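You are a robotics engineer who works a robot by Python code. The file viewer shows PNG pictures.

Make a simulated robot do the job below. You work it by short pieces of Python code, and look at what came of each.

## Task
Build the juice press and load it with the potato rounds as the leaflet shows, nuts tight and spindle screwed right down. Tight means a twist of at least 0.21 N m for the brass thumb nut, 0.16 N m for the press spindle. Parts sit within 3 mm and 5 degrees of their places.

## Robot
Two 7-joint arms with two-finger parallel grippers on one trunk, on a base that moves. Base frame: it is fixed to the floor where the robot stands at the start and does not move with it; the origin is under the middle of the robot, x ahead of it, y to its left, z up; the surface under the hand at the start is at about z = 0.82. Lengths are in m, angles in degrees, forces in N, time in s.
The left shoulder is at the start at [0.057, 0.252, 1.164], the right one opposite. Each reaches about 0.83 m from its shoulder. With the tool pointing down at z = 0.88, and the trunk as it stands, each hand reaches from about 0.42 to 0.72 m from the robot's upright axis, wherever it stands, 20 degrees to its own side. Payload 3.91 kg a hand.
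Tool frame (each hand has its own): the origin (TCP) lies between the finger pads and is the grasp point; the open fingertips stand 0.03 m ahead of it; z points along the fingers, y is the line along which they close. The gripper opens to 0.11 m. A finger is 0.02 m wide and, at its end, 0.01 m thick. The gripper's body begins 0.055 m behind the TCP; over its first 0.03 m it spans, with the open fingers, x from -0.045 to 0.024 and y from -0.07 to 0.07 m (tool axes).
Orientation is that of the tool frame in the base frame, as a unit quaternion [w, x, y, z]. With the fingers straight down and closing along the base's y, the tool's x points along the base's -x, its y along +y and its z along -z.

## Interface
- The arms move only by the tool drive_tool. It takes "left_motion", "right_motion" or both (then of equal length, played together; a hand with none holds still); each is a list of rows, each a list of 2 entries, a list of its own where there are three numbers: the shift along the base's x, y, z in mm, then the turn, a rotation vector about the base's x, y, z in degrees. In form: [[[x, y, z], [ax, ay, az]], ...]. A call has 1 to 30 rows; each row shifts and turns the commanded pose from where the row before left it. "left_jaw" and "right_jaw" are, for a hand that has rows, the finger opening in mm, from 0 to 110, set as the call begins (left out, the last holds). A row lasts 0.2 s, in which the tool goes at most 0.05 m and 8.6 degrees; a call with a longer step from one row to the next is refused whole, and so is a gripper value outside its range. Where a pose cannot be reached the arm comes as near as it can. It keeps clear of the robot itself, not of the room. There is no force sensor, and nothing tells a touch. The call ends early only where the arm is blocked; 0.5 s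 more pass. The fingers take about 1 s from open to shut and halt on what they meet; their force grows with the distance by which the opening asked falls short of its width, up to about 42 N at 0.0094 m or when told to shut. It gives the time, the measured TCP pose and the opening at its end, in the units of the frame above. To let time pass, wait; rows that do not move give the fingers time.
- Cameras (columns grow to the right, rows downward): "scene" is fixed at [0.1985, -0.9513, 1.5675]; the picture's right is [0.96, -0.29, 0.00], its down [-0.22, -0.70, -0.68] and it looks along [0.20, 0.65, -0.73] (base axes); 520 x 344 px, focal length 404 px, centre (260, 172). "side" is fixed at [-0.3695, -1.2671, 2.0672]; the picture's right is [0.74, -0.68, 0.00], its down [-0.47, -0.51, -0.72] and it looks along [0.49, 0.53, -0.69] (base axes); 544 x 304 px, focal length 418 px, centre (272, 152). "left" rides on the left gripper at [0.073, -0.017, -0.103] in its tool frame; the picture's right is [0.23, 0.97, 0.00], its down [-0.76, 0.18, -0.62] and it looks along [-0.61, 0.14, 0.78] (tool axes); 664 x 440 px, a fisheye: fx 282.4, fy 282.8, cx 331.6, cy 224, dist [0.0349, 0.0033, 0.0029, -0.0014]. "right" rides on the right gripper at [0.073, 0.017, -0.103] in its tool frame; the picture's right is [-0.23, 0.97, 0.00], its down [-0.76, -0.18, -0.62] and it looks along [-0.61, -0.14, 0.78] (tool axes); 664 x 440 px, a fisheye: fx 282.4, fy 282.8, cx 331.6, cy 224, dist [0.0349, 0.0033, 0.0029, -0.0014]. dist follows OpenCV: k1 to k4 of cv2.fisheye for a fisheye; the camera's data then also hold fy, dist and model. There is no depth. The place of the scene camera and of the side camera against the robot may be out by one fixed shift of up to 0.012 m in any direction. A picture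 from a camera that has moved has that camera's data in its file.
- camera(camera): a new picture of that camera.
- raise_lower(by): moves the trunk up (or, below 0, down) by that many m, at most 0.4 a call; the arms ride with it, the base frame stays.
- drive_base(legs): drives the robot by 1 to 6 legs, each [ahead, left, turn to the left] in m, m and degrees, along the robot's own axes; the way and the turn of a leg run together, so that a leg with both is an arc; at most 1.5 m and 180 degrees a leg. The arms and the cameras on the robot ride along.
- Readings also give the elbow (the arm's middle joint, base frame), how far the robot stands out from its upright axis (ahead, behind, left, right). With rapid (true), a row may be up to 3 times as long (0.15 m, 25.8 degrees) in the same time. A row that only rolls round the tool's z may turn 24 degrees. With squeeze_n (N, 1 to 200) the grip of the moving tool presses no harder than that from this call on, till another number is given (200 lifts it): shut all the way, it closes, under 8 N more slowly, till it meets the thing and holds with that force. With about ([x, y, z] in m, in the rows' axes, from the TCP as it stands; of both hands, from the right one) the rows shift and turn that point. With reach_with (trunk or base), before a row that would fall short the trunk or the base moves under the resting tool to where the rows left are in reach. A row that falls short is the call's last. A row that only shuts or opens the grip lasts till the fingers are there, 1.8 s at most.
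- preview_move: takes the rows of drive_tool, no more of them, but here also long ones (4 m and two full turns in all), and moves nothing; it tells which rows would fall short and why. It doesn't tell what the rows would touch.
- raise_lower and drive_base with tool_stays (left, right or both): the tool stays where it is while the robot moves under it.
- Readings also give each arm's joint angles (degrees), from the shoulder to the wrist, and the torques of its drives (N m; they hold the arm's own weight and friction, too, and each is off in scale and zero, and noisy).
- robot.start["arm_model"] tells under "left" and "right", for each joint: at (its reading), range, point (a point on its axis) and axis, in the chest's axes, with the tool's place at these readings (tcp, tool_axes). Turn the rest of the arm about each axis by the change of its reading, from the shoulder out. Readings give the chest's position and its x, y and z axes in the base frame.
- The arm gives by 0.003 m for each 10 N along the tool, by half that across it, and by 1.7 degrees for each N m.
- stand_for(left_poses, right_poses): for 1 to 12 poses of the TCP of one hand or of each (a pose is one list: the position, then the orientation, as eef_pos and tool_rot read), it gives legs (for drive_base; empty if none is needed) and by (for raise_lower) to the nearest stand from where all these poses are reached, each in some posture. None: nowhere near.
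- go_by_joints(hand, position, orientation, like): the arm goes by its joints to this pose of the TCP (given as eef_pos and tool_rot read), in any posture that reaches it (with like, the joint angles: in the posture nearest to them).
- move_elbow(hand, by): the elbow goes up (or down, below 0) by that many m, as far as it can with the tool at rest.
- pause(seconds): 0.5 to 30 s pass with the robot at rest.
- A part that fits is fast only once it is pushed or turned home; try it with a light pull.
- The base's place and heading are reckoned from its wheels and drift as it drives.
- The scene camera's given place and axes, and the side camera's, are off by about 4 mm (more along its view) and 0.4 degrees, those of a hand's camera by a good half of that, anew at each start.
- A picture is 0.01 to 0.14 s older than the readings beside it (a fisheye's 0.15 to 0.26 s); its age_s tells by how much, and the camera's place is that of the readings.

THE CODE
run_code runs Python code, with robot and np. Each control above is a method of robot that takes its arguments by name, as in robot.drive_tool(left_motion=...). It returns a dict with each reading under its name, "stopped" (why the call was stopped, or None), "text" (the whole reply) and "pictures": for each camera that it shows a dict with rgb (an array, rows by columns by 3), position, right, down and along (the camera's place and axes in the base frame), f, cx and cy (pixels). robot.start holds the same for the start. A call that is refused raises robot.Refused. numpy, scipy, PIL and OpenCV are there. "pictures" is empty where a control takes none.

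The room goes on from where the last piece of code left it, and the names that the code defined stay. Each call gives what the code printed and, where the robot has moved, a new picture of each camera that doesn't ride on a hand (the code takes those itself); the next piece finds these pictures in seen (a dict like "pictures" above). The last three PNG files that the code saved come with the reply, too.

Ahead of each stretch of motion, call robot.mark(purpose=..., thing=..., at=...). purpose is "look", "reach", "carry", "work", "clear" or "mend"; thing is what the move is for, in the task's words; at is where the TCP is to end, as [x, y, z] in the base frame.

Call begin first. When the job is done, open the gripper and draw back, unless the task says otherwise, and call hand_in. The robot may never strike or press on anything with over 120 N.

Request:
begin()

```text
The code runs in /workdir/runs/start0.
clock: 0.0
left_eef_pos: [0.3597, -0.0598, 1.1274]
left_tool_rot: [0.0, -0.002, 1.0, -0.001]
left_opening: 0.1096
left_joint angles: [132.2, 4.2, -81.4, 99.3, -70.4, 96.4, -82.3]
left_joint torques: [12.23, 1.67, 8.49, -2.17, -0.08, -0.02, -0.01]
left_elbow: [0.3756, 0.2461, 1.2703]
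right_eef_pos: [0.3182, -0.3843, 1.1732]
right_tool_rot: [0.0, 0.0, 1.0, 0.0]
right_opening: 0.1103
right_joint angles: [31.2, 113.6, 19.3, 123.8, -55.5, 97.2, -141.3]
right_joint torques: [6.57, 10.1, 5.81, -4.12, -0.25, -0.24, -0.09]
right_elbow: [0.0668, -0.5522, 1.3102]
trunk travel left (down, up): [-0.425, 0.089]
robot x, y, heading: [0.0012, -0.0015, -0.3]
stands out: [0.444, 0.28, 0.317, 0.633]
chest position: [0.0388, 0.0003, 1.1721]
chest axes: [[0.913, 0.0, -0.4079], [0.0, 1.0, 0.0], [0.4079, 0.0, 0.913]]
at 0 s; pictures: scene, side
```

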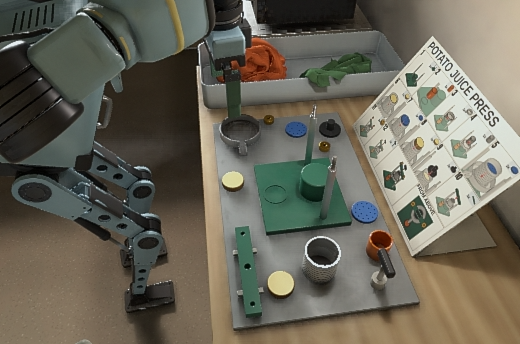

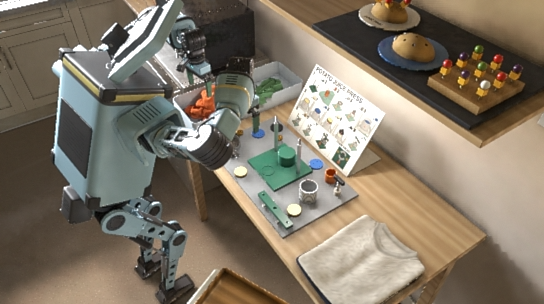

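```python
from PIL import Image
import cv2
print(robot.start.keys())
print(robot.start['arm_model'])
P={}
for c in ['scene','side','left','right']:
    r=robot.camera(camera=c)
    P[c]=r['pictures'][c]
    print(c,{k:v for k,v in P[c].items() if k!='rgb'})
Image.fromarray(P['left']['rgb']).resize((1328,880),Image.LANCZOS).save('l.png')
Image.fromarray(P['right']['rgb']).resize((1328,880),Image.LANCZOS).save('r.png')
Image.fromarray(P['scene']['rgb']).resize((1560,1032),Image.LANCZOS).save('s.png')
```

```text
dict_keys(['stopped', 'text', 'clock', 'left_eef_pos', 'left_tool_rot', 'left_opening', 'left_joint angles', 'left_joint torques', 'left_elbow', 'right_eef_pos', 'right_tool_rot', 'right_opening', 'right_joint angles', 'right_joint torques', 'right_elbow', 'trunk travel left (down, up)', 'robot x, y, heading', 'stands out', 'chest position', 'chest axes', 'pictures', 'arm_model'])
{'left': {'at': [132.2, 4.2, -81.42, 99.32, -70.39, 96.37, -82.34], 'range': [[-66.0, 170.0], [-23.0, 147.0], [-147.0, 147.0], [2.0, 144.0], [-164.0, 164.0], [-115.0, 115.0], [-172.0, 172.0]], 'point': [[0.02, 0.182, 0.0], [0.02, 0.252, 0.0], [0.0938, 0.2593, 0.0669], [0.2645, 0.2468, 0.2277], [0.2698, 0.1474, 0.2531], [0.2352, -0.0584, 0.2633], [0.2576, -0.0584, 0.213]], 'axis': [[0.0, -1.0, 0.0], [-0.6718, 0.0, 0.7408], [-0.7388, -0.0733, -0.67], [0.6724, -0.1488, -0.7251], [0.1656, 0.985, -0.0486], [0.9053, -0.1323, 0.4038], [-0.4072, 0.001, 0.9133]], 'slides': [False, False, False, False, False, False, False], 'tcp': [0.3126, -0.0586, 0.0897], 'tool_axes': [[-0.9133, -0.0011, -0.4072], [-0.0006, 1.0, -0.0013], [0.4072, -0.001, -0.9133]]}, 'right': {'at': [31.18, 113.6, 19.28, 123.85, -55.49, 97.2, -141.34], 'range': [[-66.0, 170.0], [-23.0, 147.0], [-147.0, 147.0], [2.0, 144.0], [-164.0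, 164.0], [-115.0, 115.0], [-172.0, 172.0]], 'point': [[0.02, -0.182, 0.0], [0.02, -0.252, 0.0], [-0.0007, -0.3435, 0.0342], [-0.0294, -0.553, 0.1364], [0.0408, -0.5127, 0.1997], [0.1778, -0.3831, 0.2896], [0.2002, -0.3831, 0.2393]], 'axis': [[0.0, -1.0, 0.0], [-0.8556, 0.0, -0.5177], [-0.2073, -0.9164, 0.3425], [-0.7303, 0.3779, 0.5691], [0.6561, 0.6202, 0.4301], [-0.5706, 0.7806, -0.2551], [0.4078, -0.0003, -0.9131]], 'slides': [False, False, False, False, False, False, False], 'tcp': [0.2553, -0.3832, 0.1161], 'tool_axes': [[-0.9131, -0.0005, -0.4078], [-0.0003, 1.0, -0.0005], [0.4078, -0.0003, -0.9131]]}}
scene {'position': array([ 0.1985, -0.9513,  1.5675]), 'right': array([ 0.9557, -0.2942,  0.    ]), 'down': array([-0.2161, -0.702 , -0.6786]), 'along': array([ 0.1997,  0.6486, -0.7345]), 'f': 403.7, 'cx': 260.0, 'cy': 172.0, 'age_s': 0.086}
side {'position': array([-0.3695, -1.2671,  2.0672]), 'right': array([ 0.7358, -0.6772,  0.    ]), 'down': array([-0.4681, -0.5086, -0.7226]), 'along': array([ 0.4894,  0.5317, -0.6912]), 'f': 417.6, 'cx': 272.0, 'cy': 152.0, 'age_s': 0.095}
left {'position': array([ 0.2873, -0.0764,  1.2296]), 'right': array([-0.2281,  0.9736, -0.0023]), 'down': array([0.7611, 0.1797, 0.6233]), 'along': array([ 0.6072,  0.1404, -0.782 ]), 'f': 282.4, 'cx': 331.6, 'cy': 224.0, 'fy': 282.8, 'dist': array([ 0.0349,  0.0033,  0.0029, -0.0014]), 'model': 'fisheye', 'age_s': 0.181}
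right {'position': array([ 0.2461, -0.3658,  1.276 ]), 'right': array([2.271e-01, 9.739e-01, 2.000e-04]), 'down': array([ 0.763 , -0.1781,  0.6213]), 'along': array([ 0.6051, -0.141 , -0.7836]), 'f': 282.4, 'cx': 331.6, 'cy': 224.0, 'fy': 282.8, 'dist': array([ 0.0349,  0.0033,  0.0029, -0.0014]), 'model': 'fisheye', 'age_s': 0.177}
at 0 s; pictures: l.png, r.png, s.png
```

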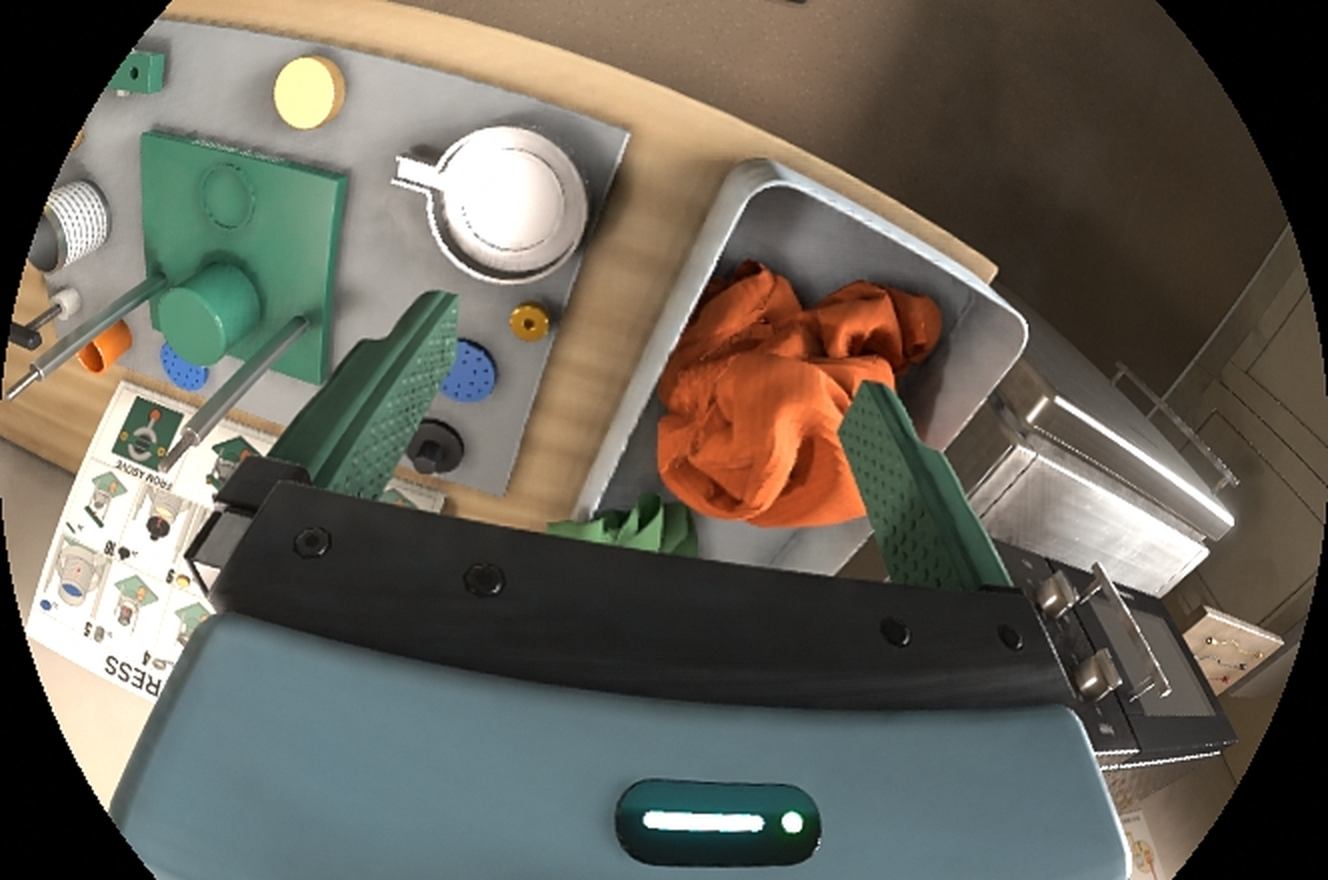

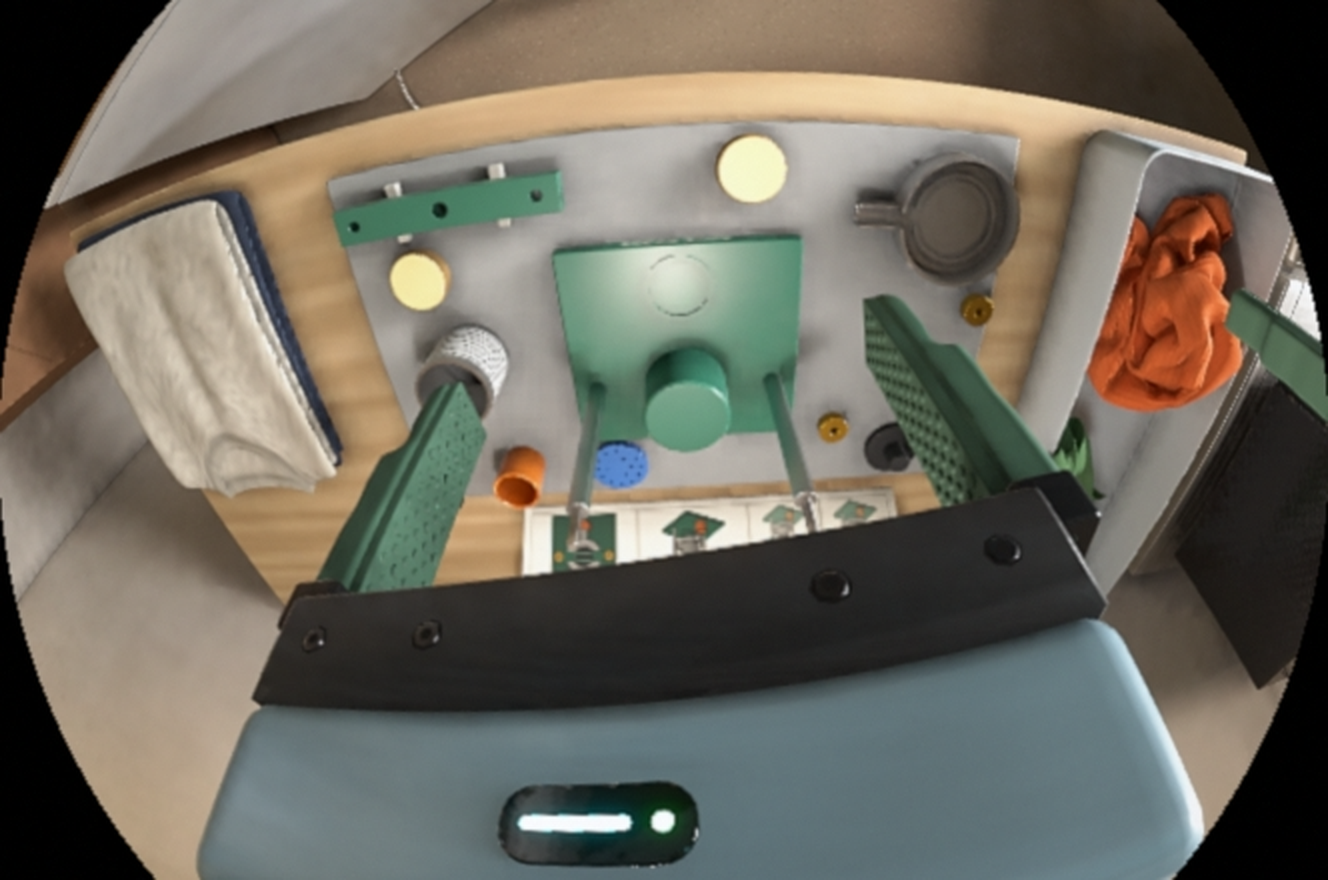

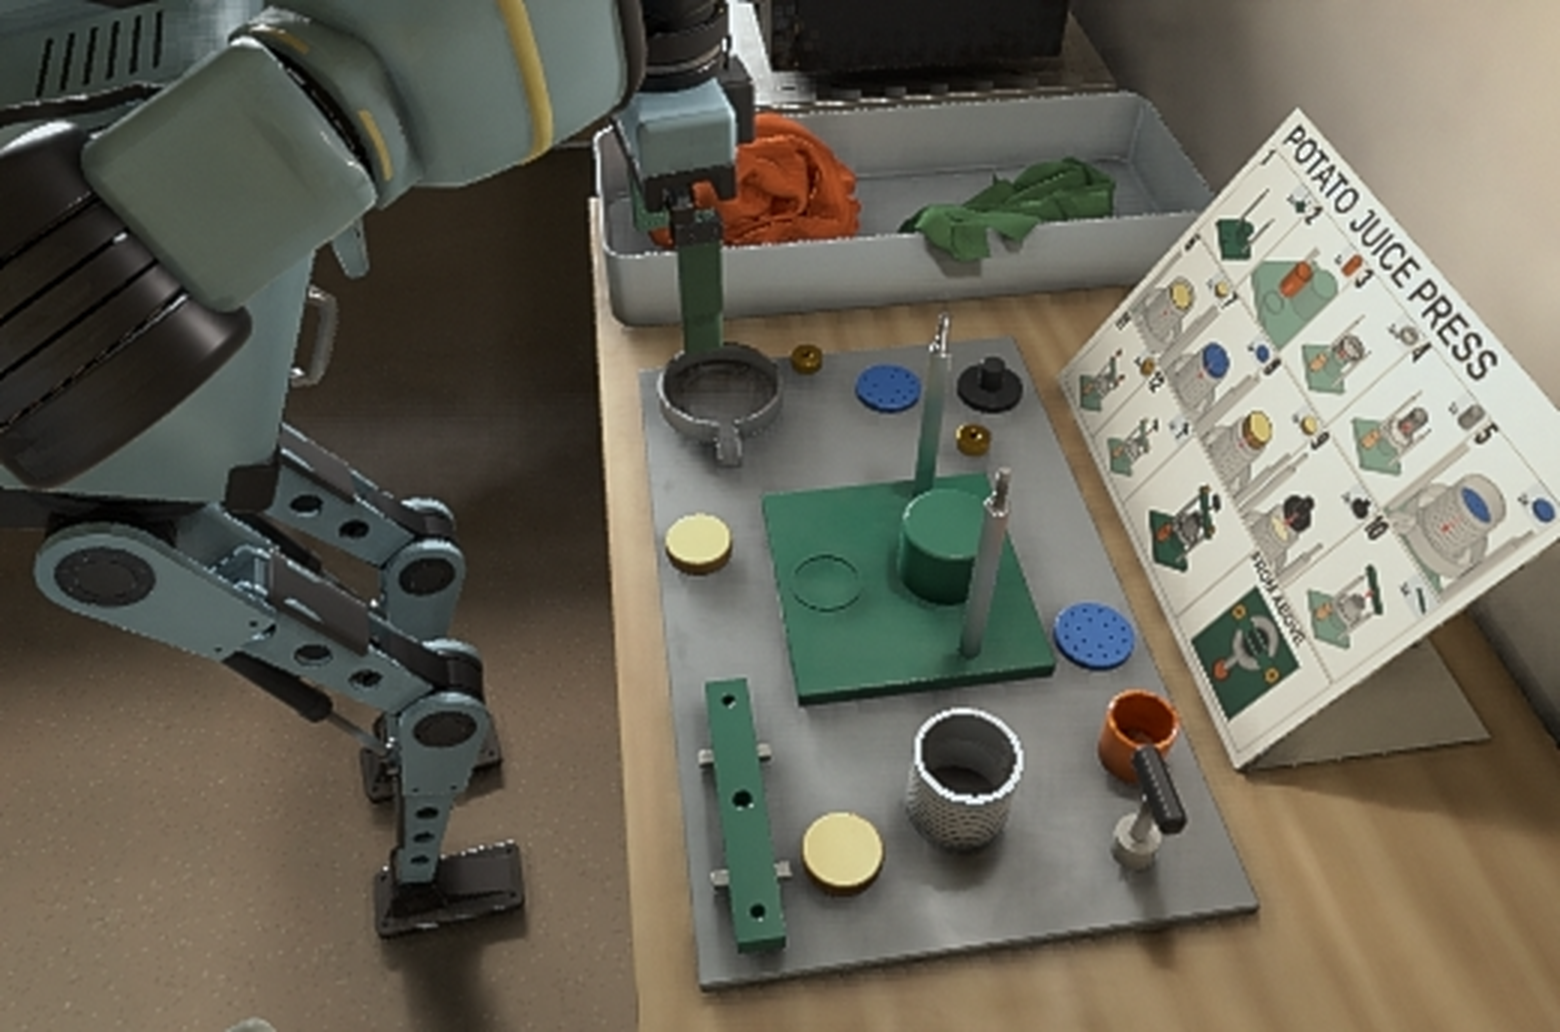

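```python
def ray(p,u,v):
    x=(u-p['cx'])/p['f']; y=(v-p['cy'])/p.get('fy',p['f'])
    if p.get('model')=='fisheye':
        td=np.hypot(x,y); k=p['dist']; t=td
        for _ in range(20):
            t=td/(1+k[0]*t**2+k[1]*t**4+k[2]*t**6+k[3]*t**8)
        s=np.sin(t)/max(td,1e-9)
        d=x*s*p['right']+y*s*p['down']+np.cos(t)*p['along']
    else:
        d=x*p['right']+y*p['down']+p['along']
    return d/np.linalg.norm(d)
def proj(p,X):
    X=np.asarray(X,float)
    d=X-p['position']
    x=d@p['right'];y=d@p['down'];z=d@p['along']
    if p.get('model')=='fisheye':
        r=np.hypot(x,y); t=np.arctan2(r,z); k=p['dist']
        td=t*(1+k[0]*t**2+k[1]*t**4+k[2]*t**6+k[3]*t**8)
        s=td/np.maximum(r,1e-12)
        return np.stack([p['cx']+p['f']*x*s,p['cy']+p['fy']*y*s],-1)
    return np.stack([p['cx']+p['f']*x/z,p['cy']+p['f']*y/z],-1)
def onz(p,u,v,z):
    d=ray(p,u,v); return p['position']+d*(z-p['position'][2])/d[2]
def tri(obs):
    A=np.zeros((3,3));b=np.zeros(3)
    for p,u,v in obs:
        d=ray(p,u,v);M=np.eye(3)-np.outer(d,d);A+=M;b+=M@p['position']
    X=np.linalg.solve(A,b)
    return X,[np.round(proj(p,X)-[u,v],1) for p,u,v in obs]
def plane_view(p,O,ex,ey,w,h,res):
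    # O top-left, ex/ey unit axes, w/h in m, res m/px
    xs=np.arange(0,w,res);ys=np.arange(0,h,res)
    X=O+xs[None,:,None]*ex+ys[:,None,None]*ey
    uv=proj(p,X).astype(np.float32)
    return cv2.remap(p['rgb'],uv[...,0],uv[...,1],cv2.INTER_LANCZOS4)
def crop(p,u0,v0,u1,v1,s):
    im=Image.fromarray(p['rgb'][v0:v1,u0:u1]); return im.resize(((u1-u0)*s,(v1-v0)*s),Image.BICUBIC)
crop(P['side'],270,50,400,190,8).save('a.png')
crop(P['scene'],340,25,520,270,5).save('b.png')
TL,_=tri([(P['scene'],432,36),(P['side'],317,65)]);print(TL,_)
BR,_=tri([(P['scene'],413,256),(P['side'],349,174)]);print(BR,_)
```

```text
[ 0.80610547 -0.2713048   1.11422172] [array([-0.4,  0.2]), array([ 0.1, -0.2])]
[ 0.59720614 -0.65250172  0.89272991] [array([0.9, 1. ]), array([-0.5, -0.3])]
at 0 s; pictures: a.png, b.png
```

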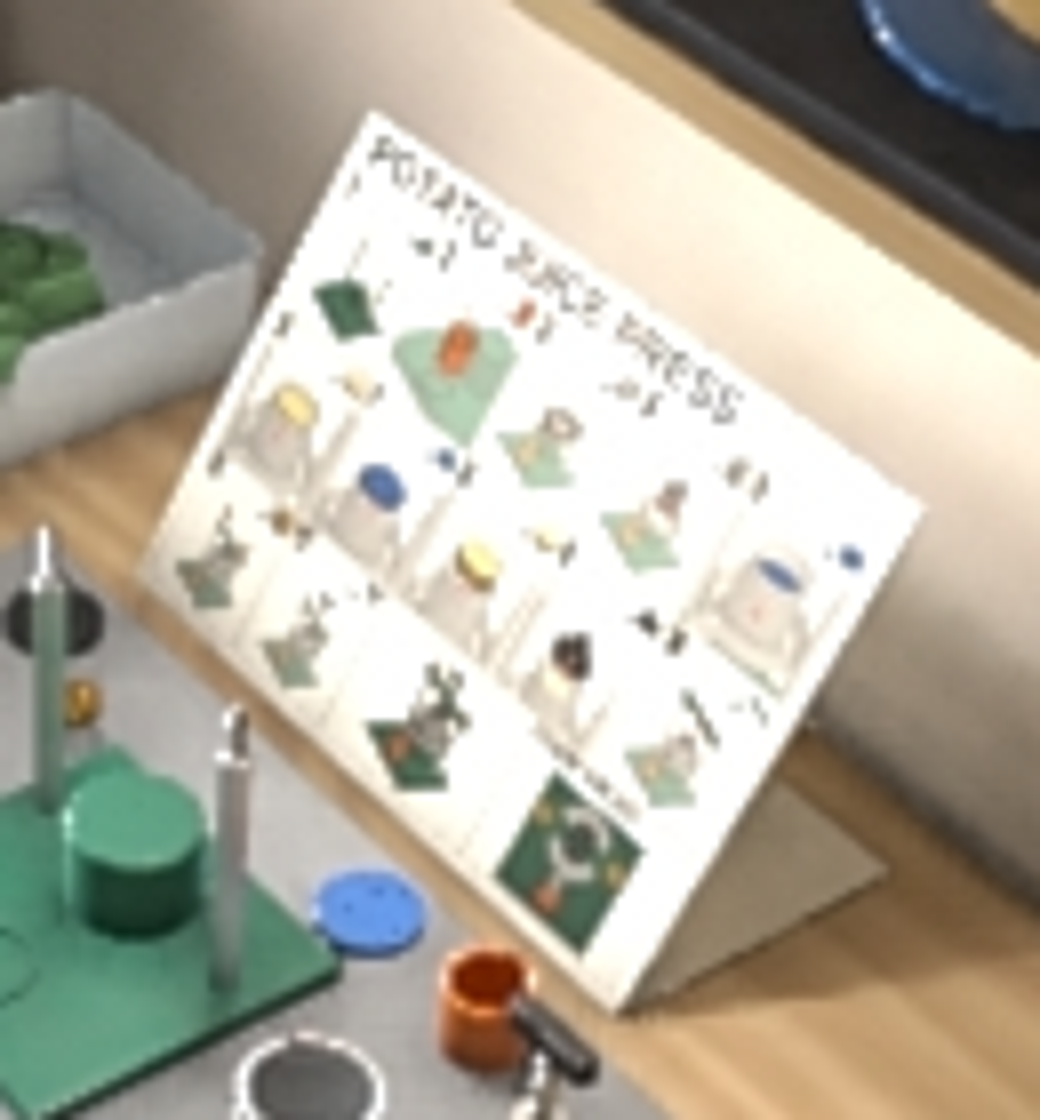

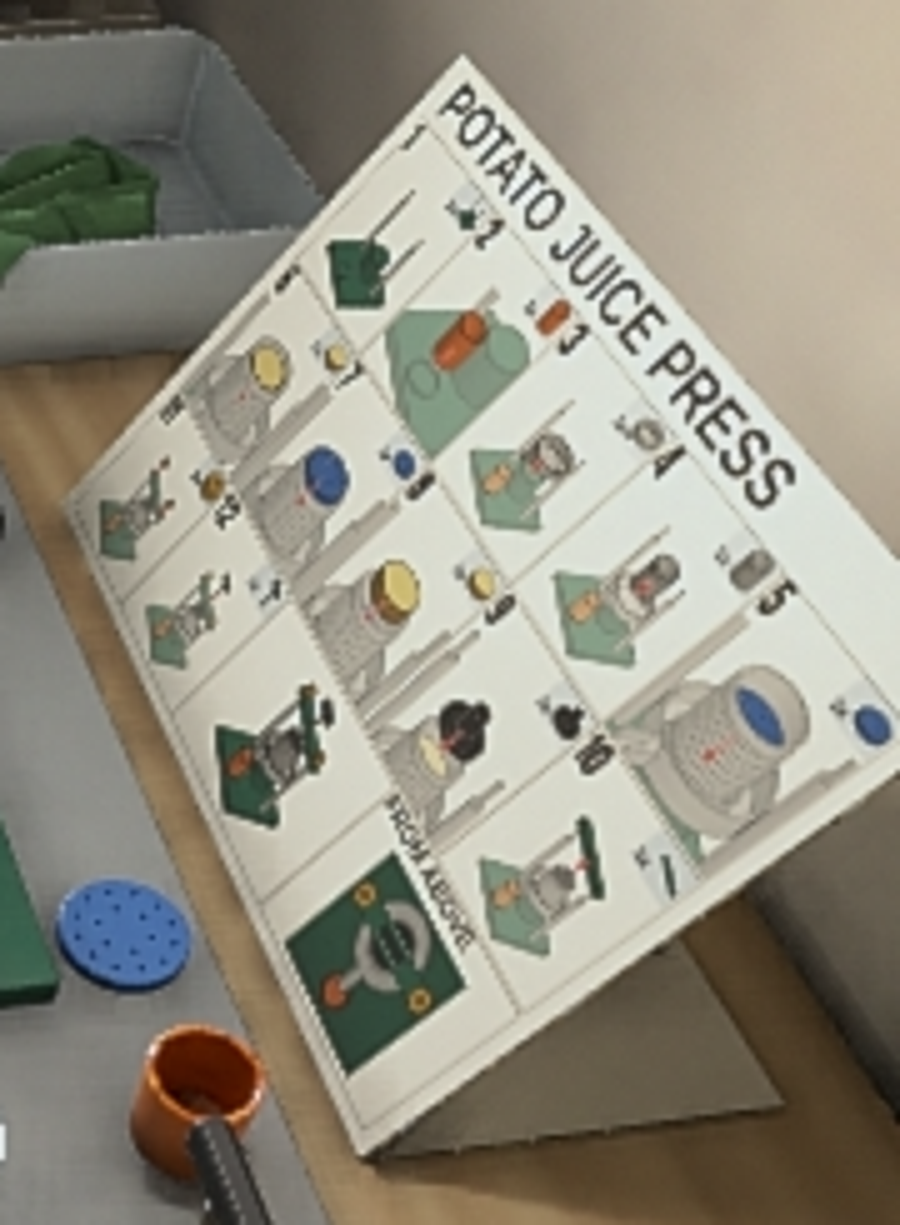

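```python
src=np.float32([[340+462/5,25+55/5],[340+65/5,25+497/5],[340+365/5,25+1158/5]])-0.4
# 4th corner via side-like intersection
a1=np.array([462,55]);a2=np.array([900,558]);b1=np.array([365,1158]);b2=np.array([900,772])
t=np.linalg.solve(np.array([a2-a1,b1-b2]).T,b1-a1);c=a1+t[0]*(a2-a1);print(c)
src=np.float32([src[0],[340+c[0]/5-0.4,25+c[1]/5-0.4],src[2],src[1]])
H=cv2.getPerspectiveTransform(src,np.float32([[0,0],[1500,0],[1500,1100],[0,1100]]))
ims=[robot.camera(camera='scene')['pictures']['scene']['rgb'].astype(float) for _ in range(6)]
avg=np.mean(ims,0).astype(np.uint8)
Image.fromarray(cv2.warpPerspective(avg,H,(1500,1100),flags=cv2.INTER_LANCZOS4)).save('a.png')
def top(p,z,x0=0.25,x1=0.72,y0=-0.72,y1=-0.02,res=0.0005):
    # image up = +x, left = +y
    return plane_view(p,np.array([x1,y1,z]),np.array([0,-1.,0]),np.array([-1.,0,0]),y1-y0,x1-x0,res)
Image.fromarray(top(P['right'],0.83)).save('b.png')
Image.fromarray(top(P['scene'],0.83)).save('c.png')
```

```text
[1014.44479692  689.42861381]
at 0 s; pictures: a.png, b.png, c.png
```

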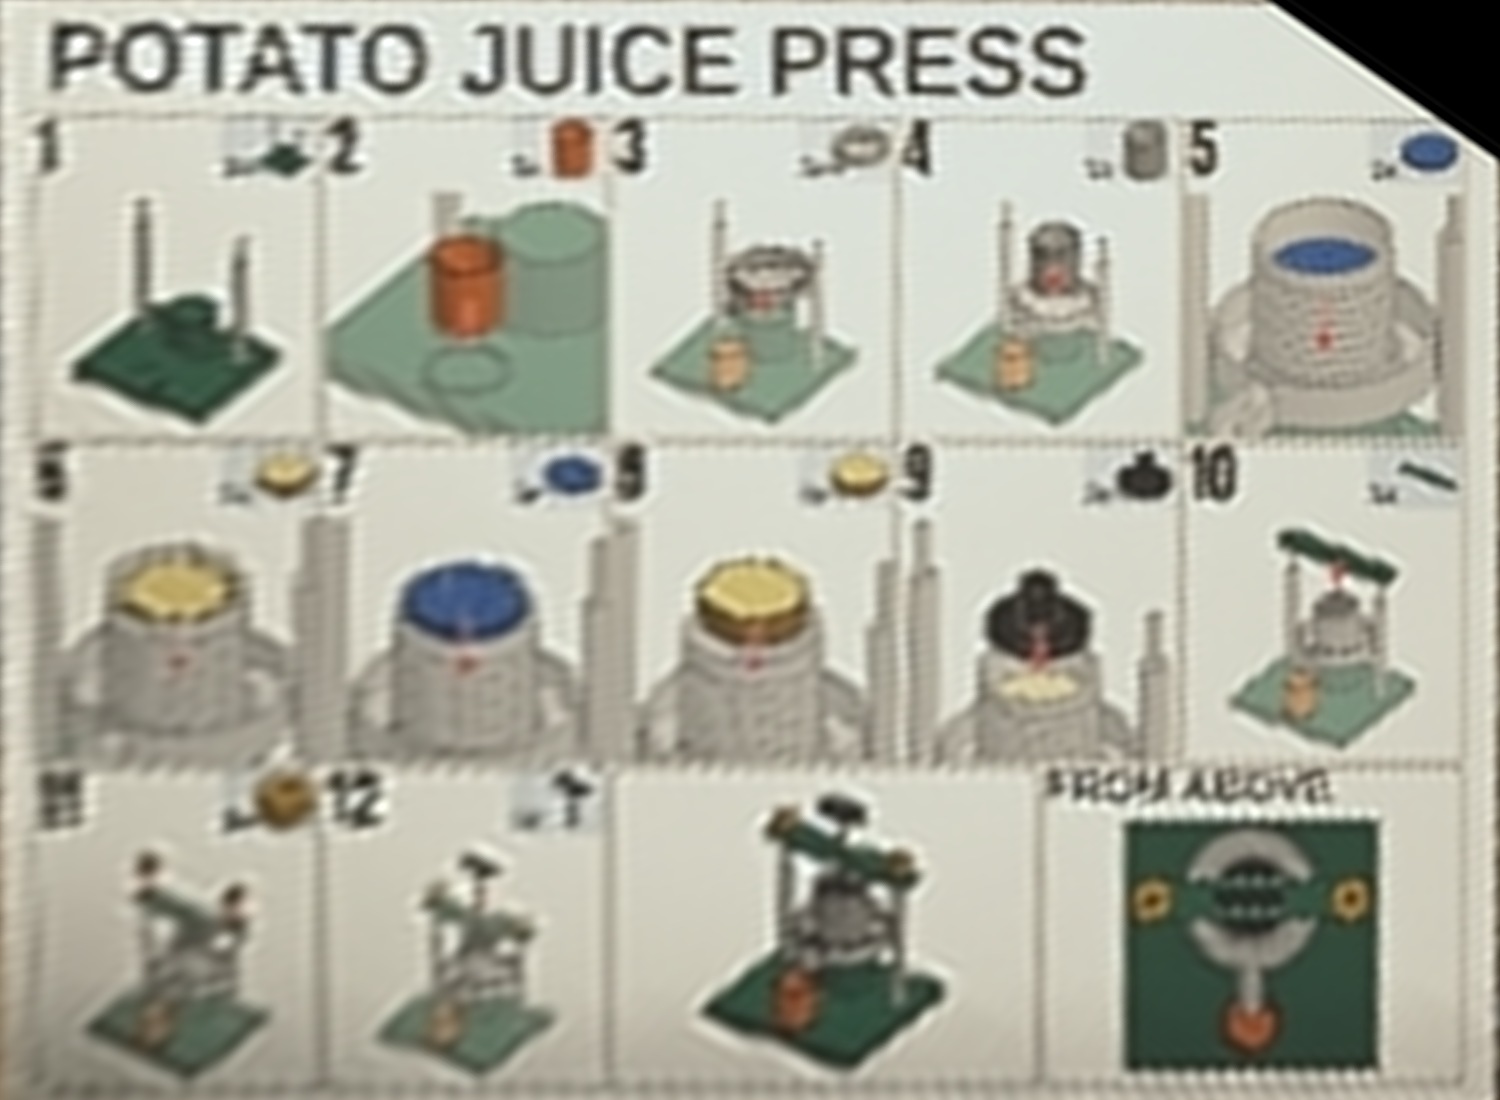

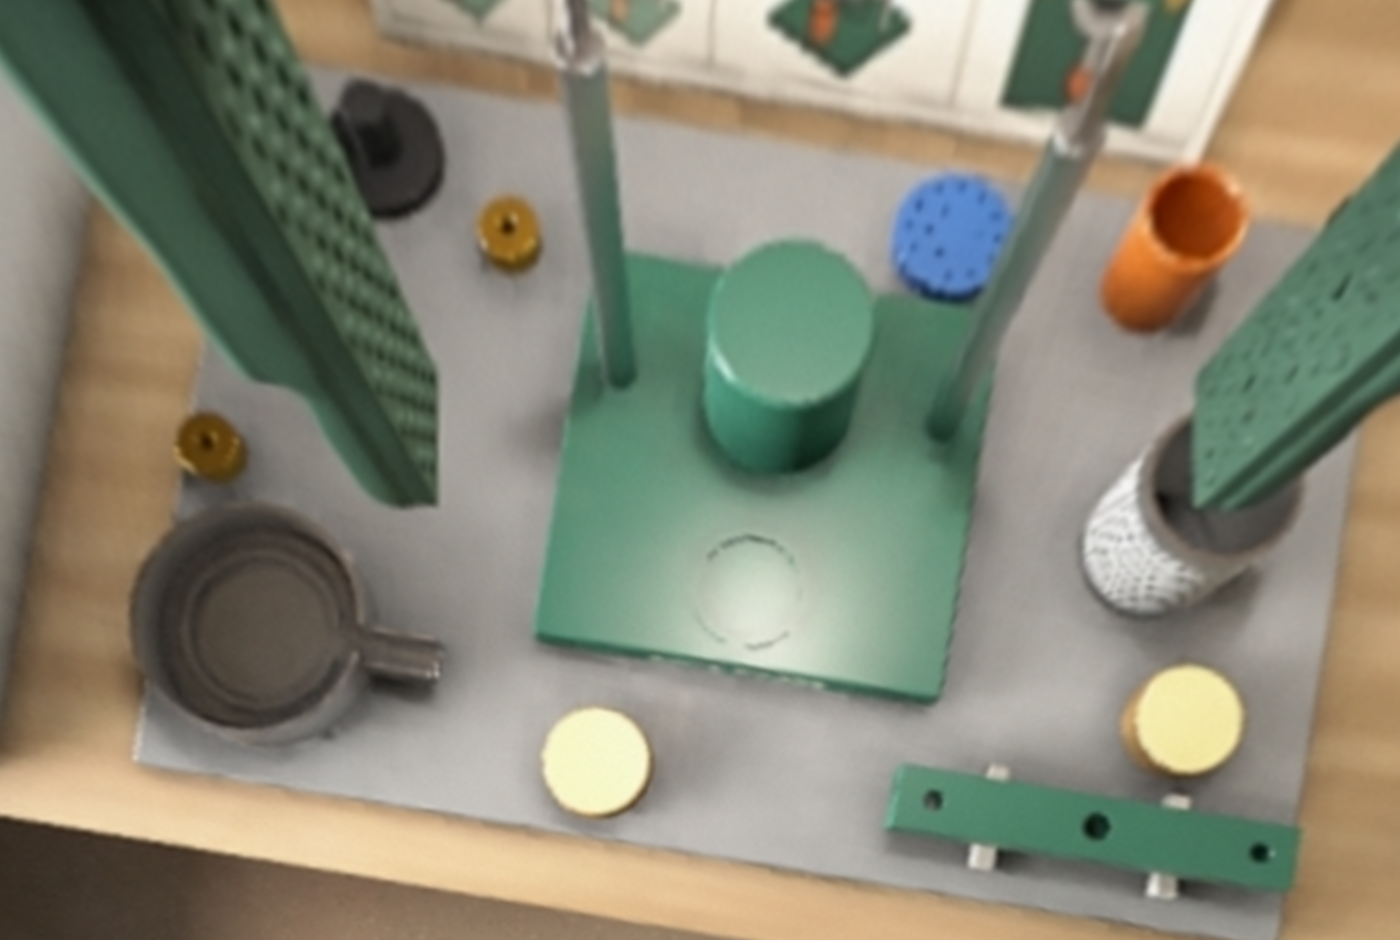

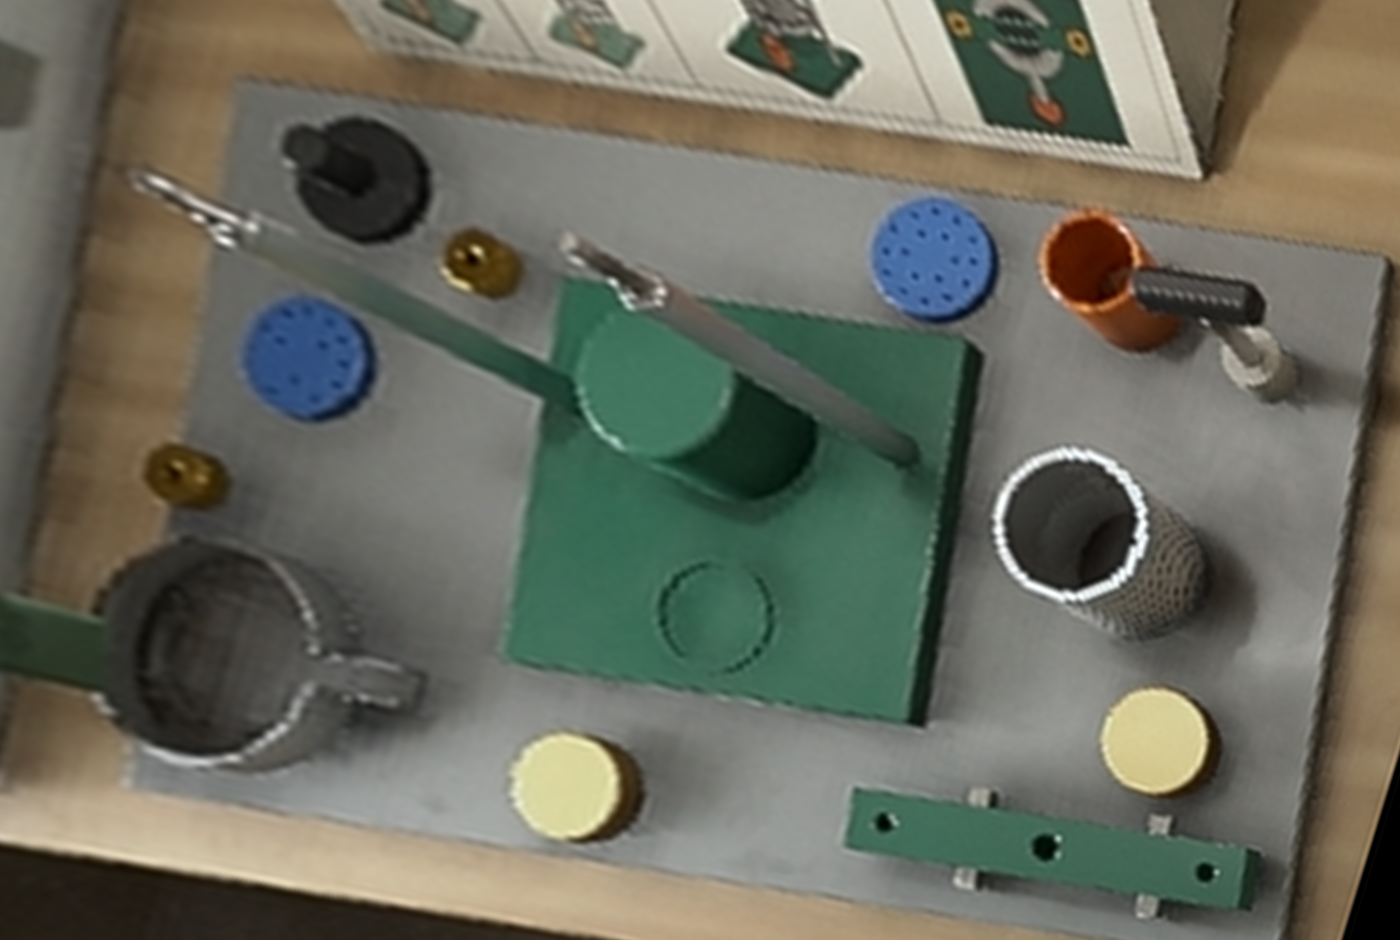

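```python
def shot(c,n=4):
    ps=[robot.camera(camera=c)['pictures'][c] for _ in range(n)]
    p=dict(ps[-1]); p['rgb']=np.mean([q['rgb'].astype(float) for q in ps],0).round().astype(np.uint8)
    return p
P={c:shot(c,6) for c in ['scene','side','left','right']}
Image.fromarray(top(P['left'],0.83)).save('a.png')
Image.fromarray(top(P['side'],0.83)).save('b.png')
crop(P['scene'],205,95,425,335,6).save('c.png')
import inspect
print([m for m in dir(robot) if not m.startswith('_')])
```

```text
['Refused', 'start']
at 0 s; pictures: a.png, b.png, c.png
```

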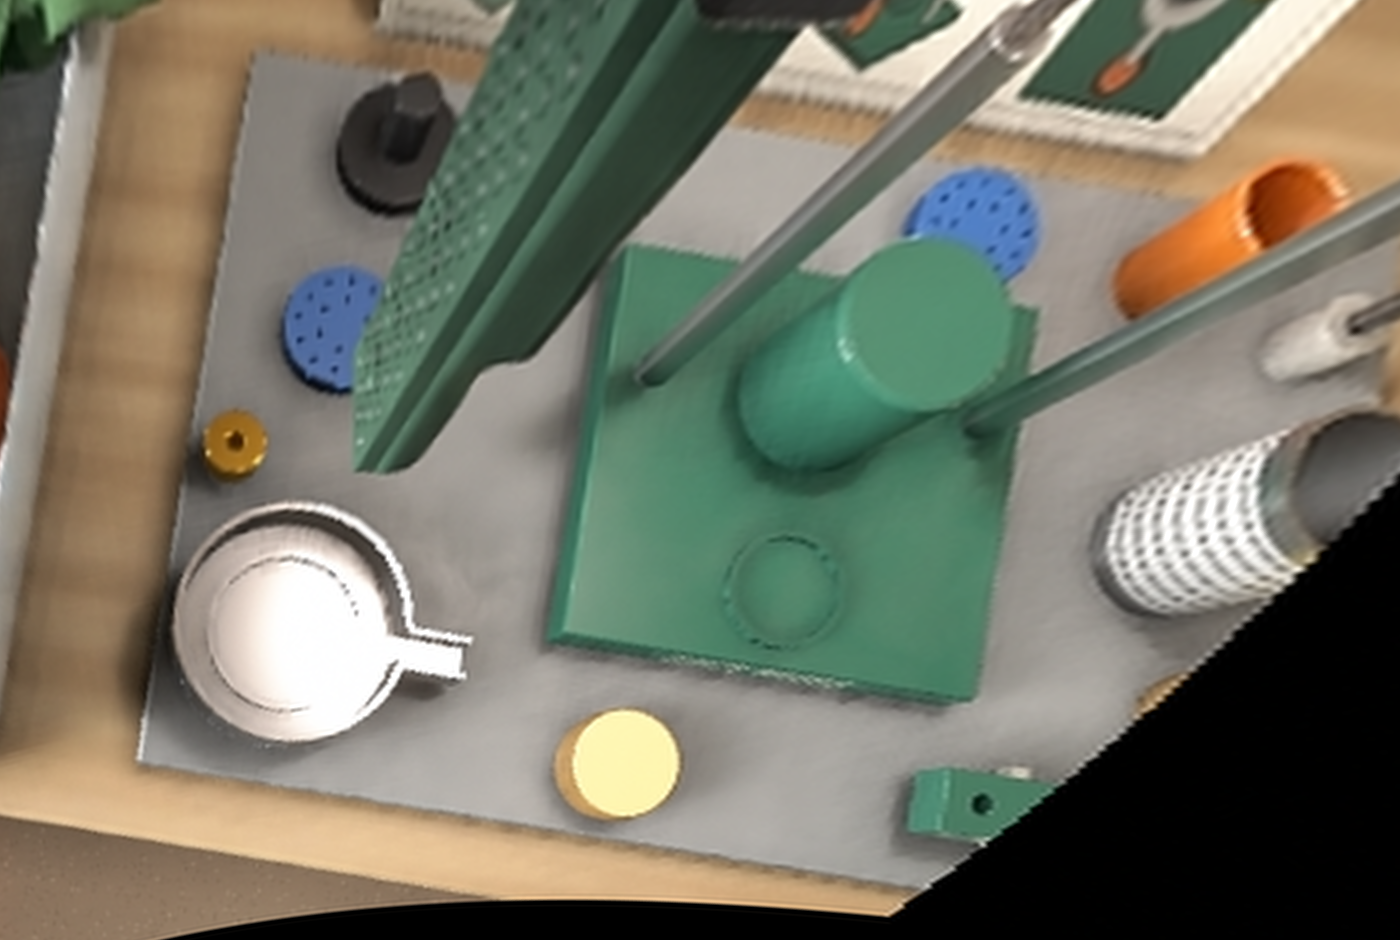

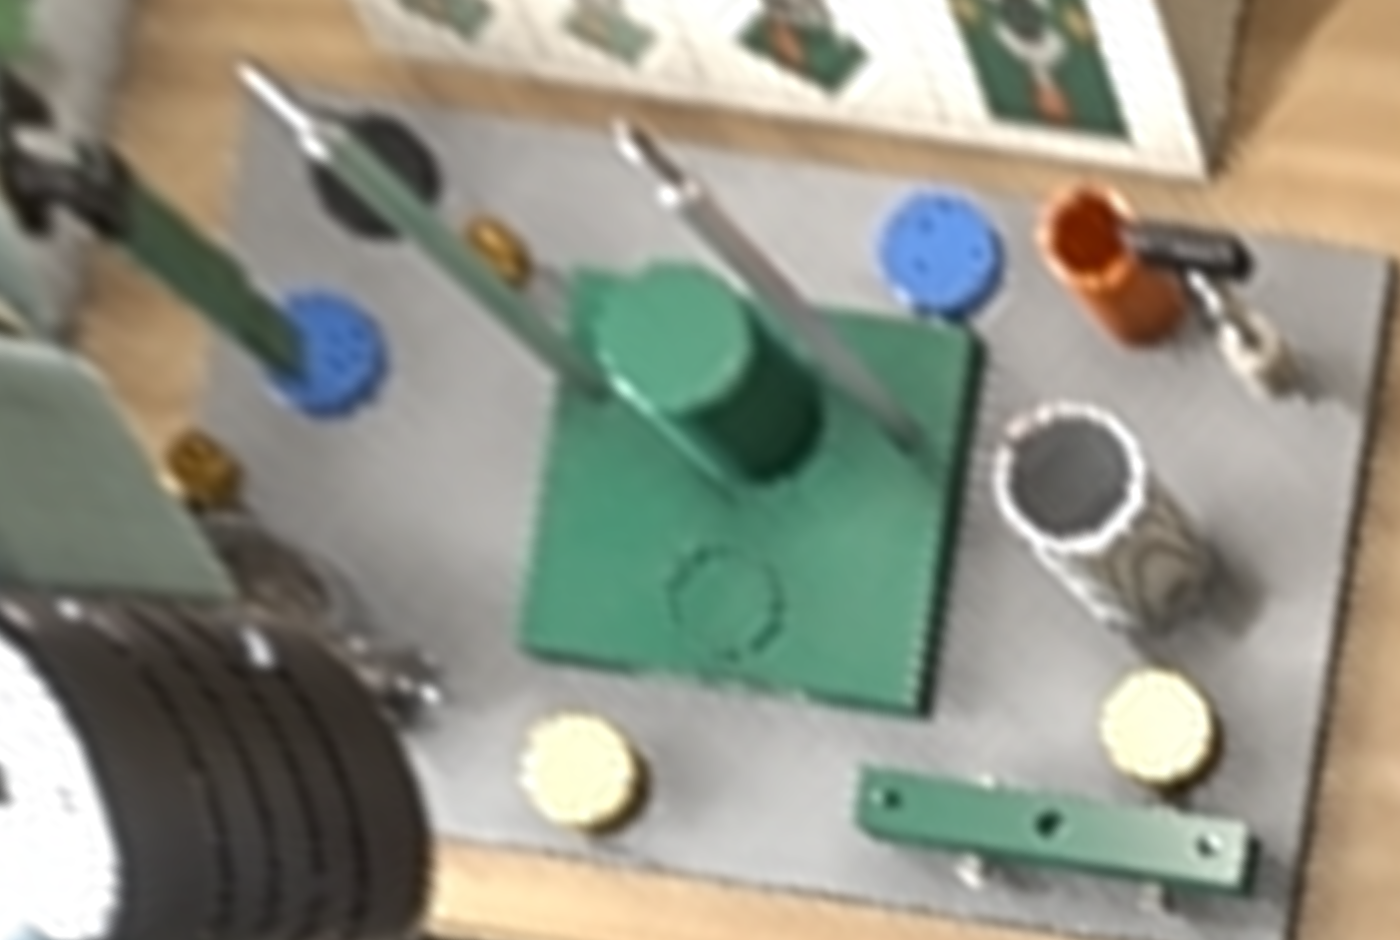

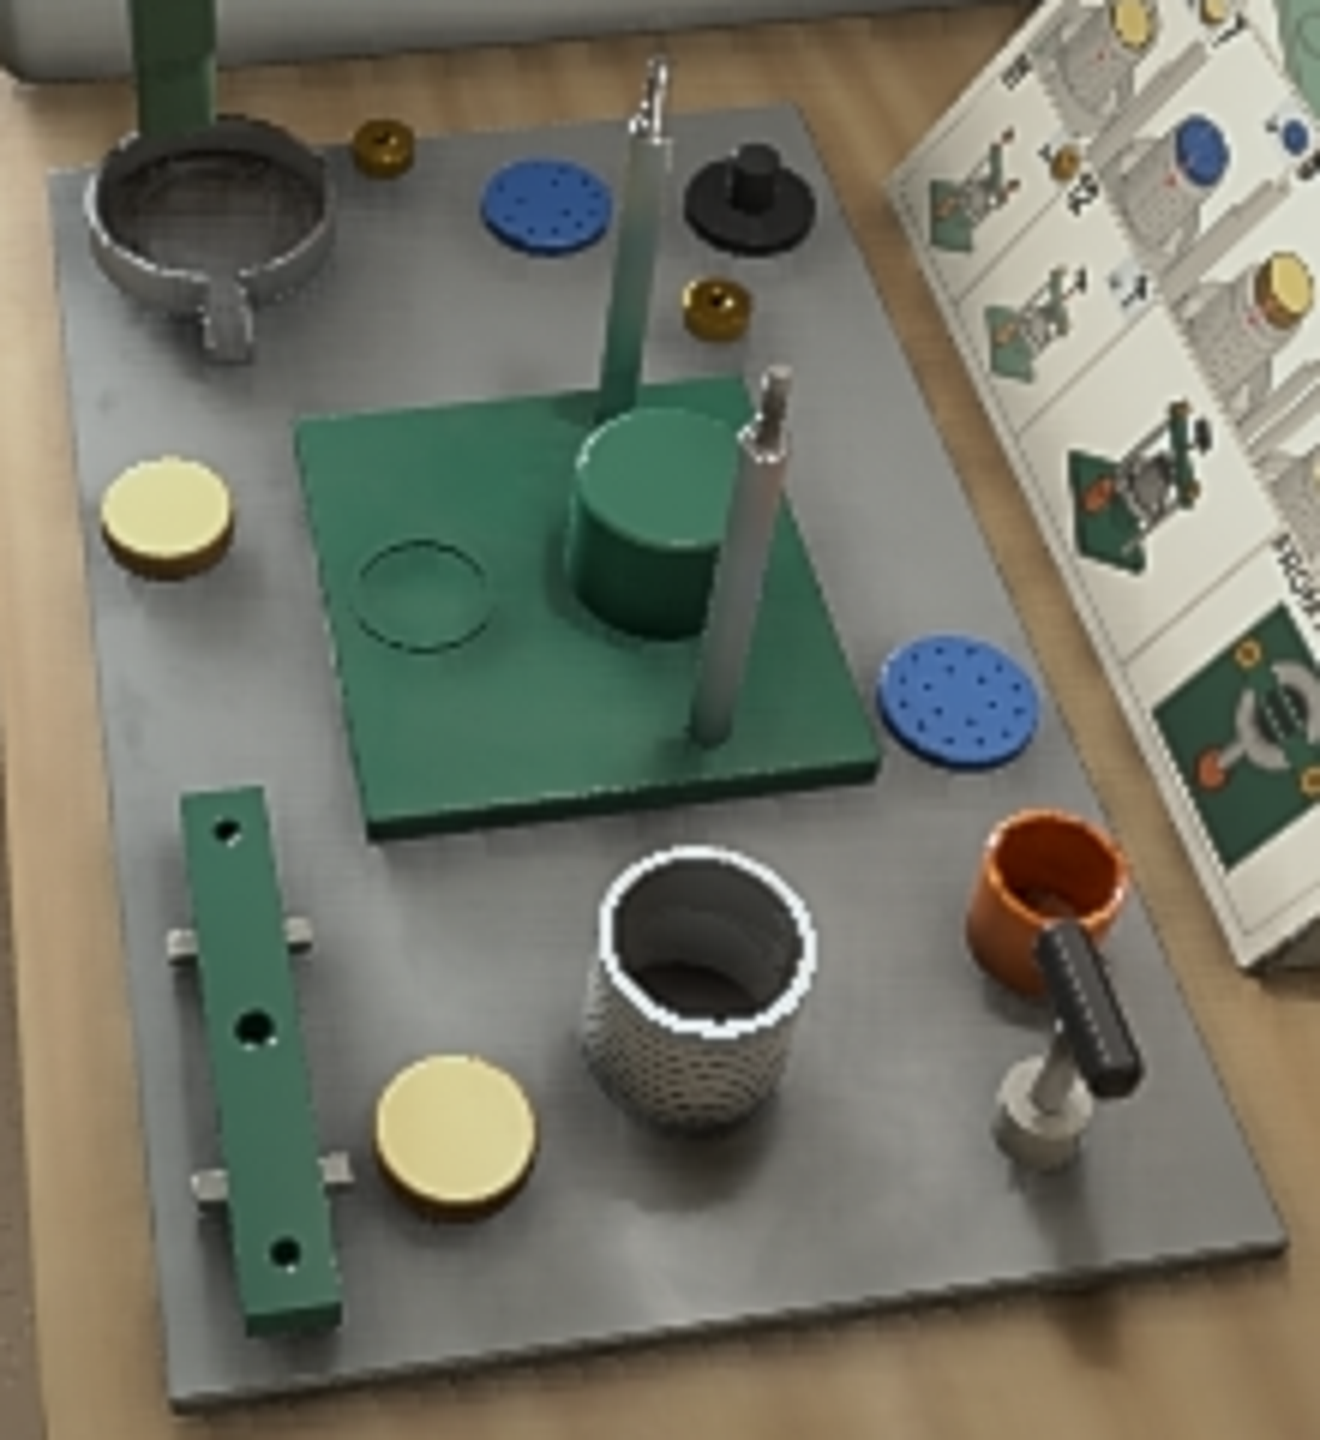

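```python
from scipy.optimize import least_squares
from scipy.spatial.transform import Rotation as Rot
np.set_printoptions(precision=4,suppress=True,linewidth=160)
def t2w(u,v,z=0.83,x1=0.72,y1=-0.02,res=0.0005): return np.array([x1-v*res,y1-u*res,z])
F={
'matNL':dict(R=(137,763),L=(140,762),S=(130,785)),
'matFL':dict(L=(254,52),S=(240,80)),
'potA':dict(R=(596,761),L=(626,762),S=(565,785),D=(577,769)),
'potB':dict(R=(1189,718),S=(1156,740),D=(1156,726)),
'h1':dict(R=(933,799),L=(982,803),S=(883,821),D=(890,798)),
'h2':dict(R=(1097,826),S=(1044,847),D=(1047,823)),
'h3':dict(R=(1260,852),S=(1205,872),D=(1209,846)),
'ring':dict(R=(748,591),L=(783,592),S=(716,617),D=(725,602)),
'bNL':dict(R=(537,633),L=(563,632),S=(503,652),D=(521,645)),
'bNR':dict(R=(940,697),L=(975,698),S=(908,718),D=(918,706)),
'bFL':dict(L=(628,245),S=(565,280),D=(573,270)),
'bFR':dict(L=(1037,310),S=(968,340),D=(973,330)),
'nutA':dict(R=(206,440),L=(235,440),S=(174,470)),
'nutB':dict(R=(507,226),S=(473,257)),
'ped':dict(R=(791,320),L=(925,324),S=(655,380),D=(675,337)),
'discB':dict(R=(954,232),L=(974,228),S=(932,257),D=(939,251)),
'discA':dict(L=(344,325),S=(306,355),D=(323,351)),
'cup':dict(R=(1197,213),L=(1295,205),S=(1092,260),D=(1087,233)),
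'basket':dict(S=(1070,524),D=(1070,476),R=(1225,480)),
'boss':dict(L=(418,95),S=(307,147),R=(362,103)),
'sh1':dict(R=(580,48),L=(1015,38),S=(232,228),D=(320,142)),
'sh2':dict(R=(1080,135),S=(645,290),D=(680,195)),
'tip1':dict(S=(135,178),D=(243,70)),
'tip2':dict(S=(570,243),D=(625,130)),
'tray':dict(L=(293,621),R=(247,615),S=(208,650)),
'spin':dict(S=(1195,290),D=(1185,243)),
}
CN=dict(R='right',L='left',S='scene',D='side')
def adj(p,d):
    q=dict(p);R=Rot.from_rotvec(np.radians(d[3:])).as_matrix()
    q['position']=p['position']+d[:3]/1000
    for k in ['right','down','along']: q[k]=R@p[k]
    return q
OB=[(n,c,proj(P[CN[c]],t2w(*uv))) for n,f in F.items() for c,uv in f.items()]
names=list(F)
X0=np.array([tri([(P[CN[c]],*uv) for m,c,uv in OB if m==n])[0] for n in names])
def res(x):
    cams={c:adj(P[CN[c]],x[6*i:6*i+6]) for i,c in enumerate('RLSD')}
    X=x[24:].reshape(-1,3)
    r=[(proj(cams[c],X[names.index(n)])-uv)/0.4 for n,c,uv in OB]
    pr=np.concatenate([x[0:3]/1.5,x[3:6]/0.2,x[6:9]/1.5,x[9:12]/0.2,x[12:15]/8,x[15:18]/0.4,x[18:21]/8,x[21:24]/0.4])
    return np.concatenate(r+[pr])
s=least_squares(res,np.r_[np.zeros(24),X0.ravel()],loss='soft_l1',x_scale=np.r_[np.ones(24),np.ones(X0.size)*1e-3])
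print(s.x[:24].reshape(4,6))
W=dict(zip(names,s.x[24:].reshape(-1,3)))
rr=res(s.x)[:2*len(OB)].reshape(-1,2)*0.4
for n in names: print(n,W[n],[ (c,np.round(r,1).tolist()) for (m,c,_),r in zip(OB,rr) if m==n])
DS={CN[c]:s.x[6*i:6*i+6] for i,c in enumerate('RLSD')}
C={c:adj(P[c],DS[c]) for c in P}
```

```text
[[-0.5262  0.2075  0.3701 -0.0903 -0.0861  0.0319]
 [ 0.1845 -0.173  -0.4589  0.155   0.0351  0.0176]
 [ 7.732   0.4103 -0.1762 -0.1112 -0.1316 -0.2048]
 [ 3.6999 -1.3881  2.5587  0.1788  0.0395 -0.3191]]
matNL [ 0.3388 -0.0891  0.8304] [('R', [0.0, 0.2]), ('L', [0.0, -0.0]), ('S', [-0.3, 0.1])]
matFL [ 0.6908 -0.1455  0.832 ] [('L', [-0.0, -0.1]), ('S', [0.1, -0.1])]
potA [ 0.3363 -0.3202  0.8475] [('R', [0.1, 0.1]), ('L', [-0.0, -0.2]), ('S', [0.1, -0.1]), ('D', [0.0, 0.1])]
potB [ 0.3574 -0.6068  0.8453] [('R', [-0.0, -0.1]), ('S', [-0.0, -0.1]), ('D', [0.3, 0.1])]
h1 [ 0.3165 -0.4803  0.8557] [('R', [-0.1, 0.0]), ('L', [0.1, 0.0]), ('S', [-0.1, -0.1]), ('D', [0.0, 0.0])]
h2 [ 0.3038 -0.5577  0.8554] [('R', [-0.0, -0.0]), ('S', [-0.0, -0.1]), ('D', [0.1, 0.1])]
h3 [ 0.2917 -0.6353  0.8547] [('R', [-0.0, 0.0]), ('S', [0.1, 0.1]), ('D', [-0.3, -0.1])]
ring [ 0.4175 -0.3938  0.8482] [('R', [-0.4, 0.0]), ('L', [0.2, 0.1]), ('S', [-0.0, -0.2]), ('D', [-0.2, 0.1])]
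bNL [ 0.399  -0.2912  0.8459] [('R', [0.3, 0.5]), ('L', [-0.1, -0.0]), ('S', [-0.6, 0.9]), ('D', [0.0, 0.0])]
bNR [ 0.3675 -0.4866  0.8464] [('R', [-0.3, 0.2]), ('L', [0.3, 0.1]), ('S', [-0.4, 0.1]), ('D', [-0.2, -0.3])]
bFL [ 0.5824 -0.3206  0.848 ] [('L', [0.0, -0.1]), ('S', [0.1, -0.2]), ('D', [0.1, 0.2])]
bFR [ 0.5527 -0.5165  0.8465] [('L', [-0.0, 0.1]), ('S', [-0.1, 0.1]), ('D', [-0.1, 0.0])]
nutA [ 0.4891 -0.1335  0.8497] [('R', [0.2, 0.0]), ('L', [-0.0, -0.0]), ('S', [0.0, 0.2])]
nutB [ 0.5926 -0.2775  0.8489] [('R', [0.0, 0.1]), ('S', [-0.1, 0.1])]
ped [ 0.5094 -0.408   0.9012] [('R', [-0.2, -0.5]), ('L', [0.0, 0.3]), ('S', [0.2, -0.1]), ('D', [-0.2, -0.1])]
discB [ 0.5976 -0.4947  0.8391] [('R', [0.1, -0.1]), ('L', [-0.1, 0.1]), ('S', [0.1, 0.1]), ('D', [-0.2, -0.1])]
discA [ 0.5495 -0.1877  0.8407] [('L', [-0.0, -0.1]), ('S', [0.1, 0.0]), ('D', [-0.2, -0.1])]
cup [ 0.5757 -0.5926  0.8777] [('R', [-0.0, 0.1]), ('L', [0.0, -0.3]), ('S', [0.1, -0.3]), ('D', [0.2, 0.2])]
basket [ 0.4451 -0.5931  0.8973] [('S', [0.2, -0.0]), ('D', [-0.1, -0.1]), ('R', [-0.1, -0.1])]
boss [ 0.6366 -0.214   0.8655] [('L', [0.1, -0.3]), ('S', [-0.0, -0.0]), ('R', [0.0, 0.4])]
sh1 [ 0.5212 -0.331   1.003 ] [('R', [0.4, -0.6]), ('L', [-0.3, 0.2]), ('S', [0.1, 0.4]), ('D', [0.5, -0.2])]
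sh2 [ 0.4975 -0.4859  1.0011] [('R', [0.1, 0.1]), ('S', [-0.3, 0.1]), ('D', [0.4, -0.1])]
tip1 [ 0.5243 -0.325   1.031 ] [('S', [0.0, -0.2]), ('D', [-0.0, 0.4])]
tip2 [ 0.4995 -0.4838  1.0315] [('S', [-0.0, 0.1]), ('D', [-0.0, -0.1])]
tray [ 0.4004 -0.1588  0.8596] [('L', [0.0, 0.1]), ('R', [-0.2, -0.7]), ('S', [0.4, -0.5])]
spin [ 0.543  -0.657   0.9128] [('S', [0.0, 0.0]), ('D', [-0.0, -0.0])]
at 0 s; pictures: none, as the robot has not moved
```

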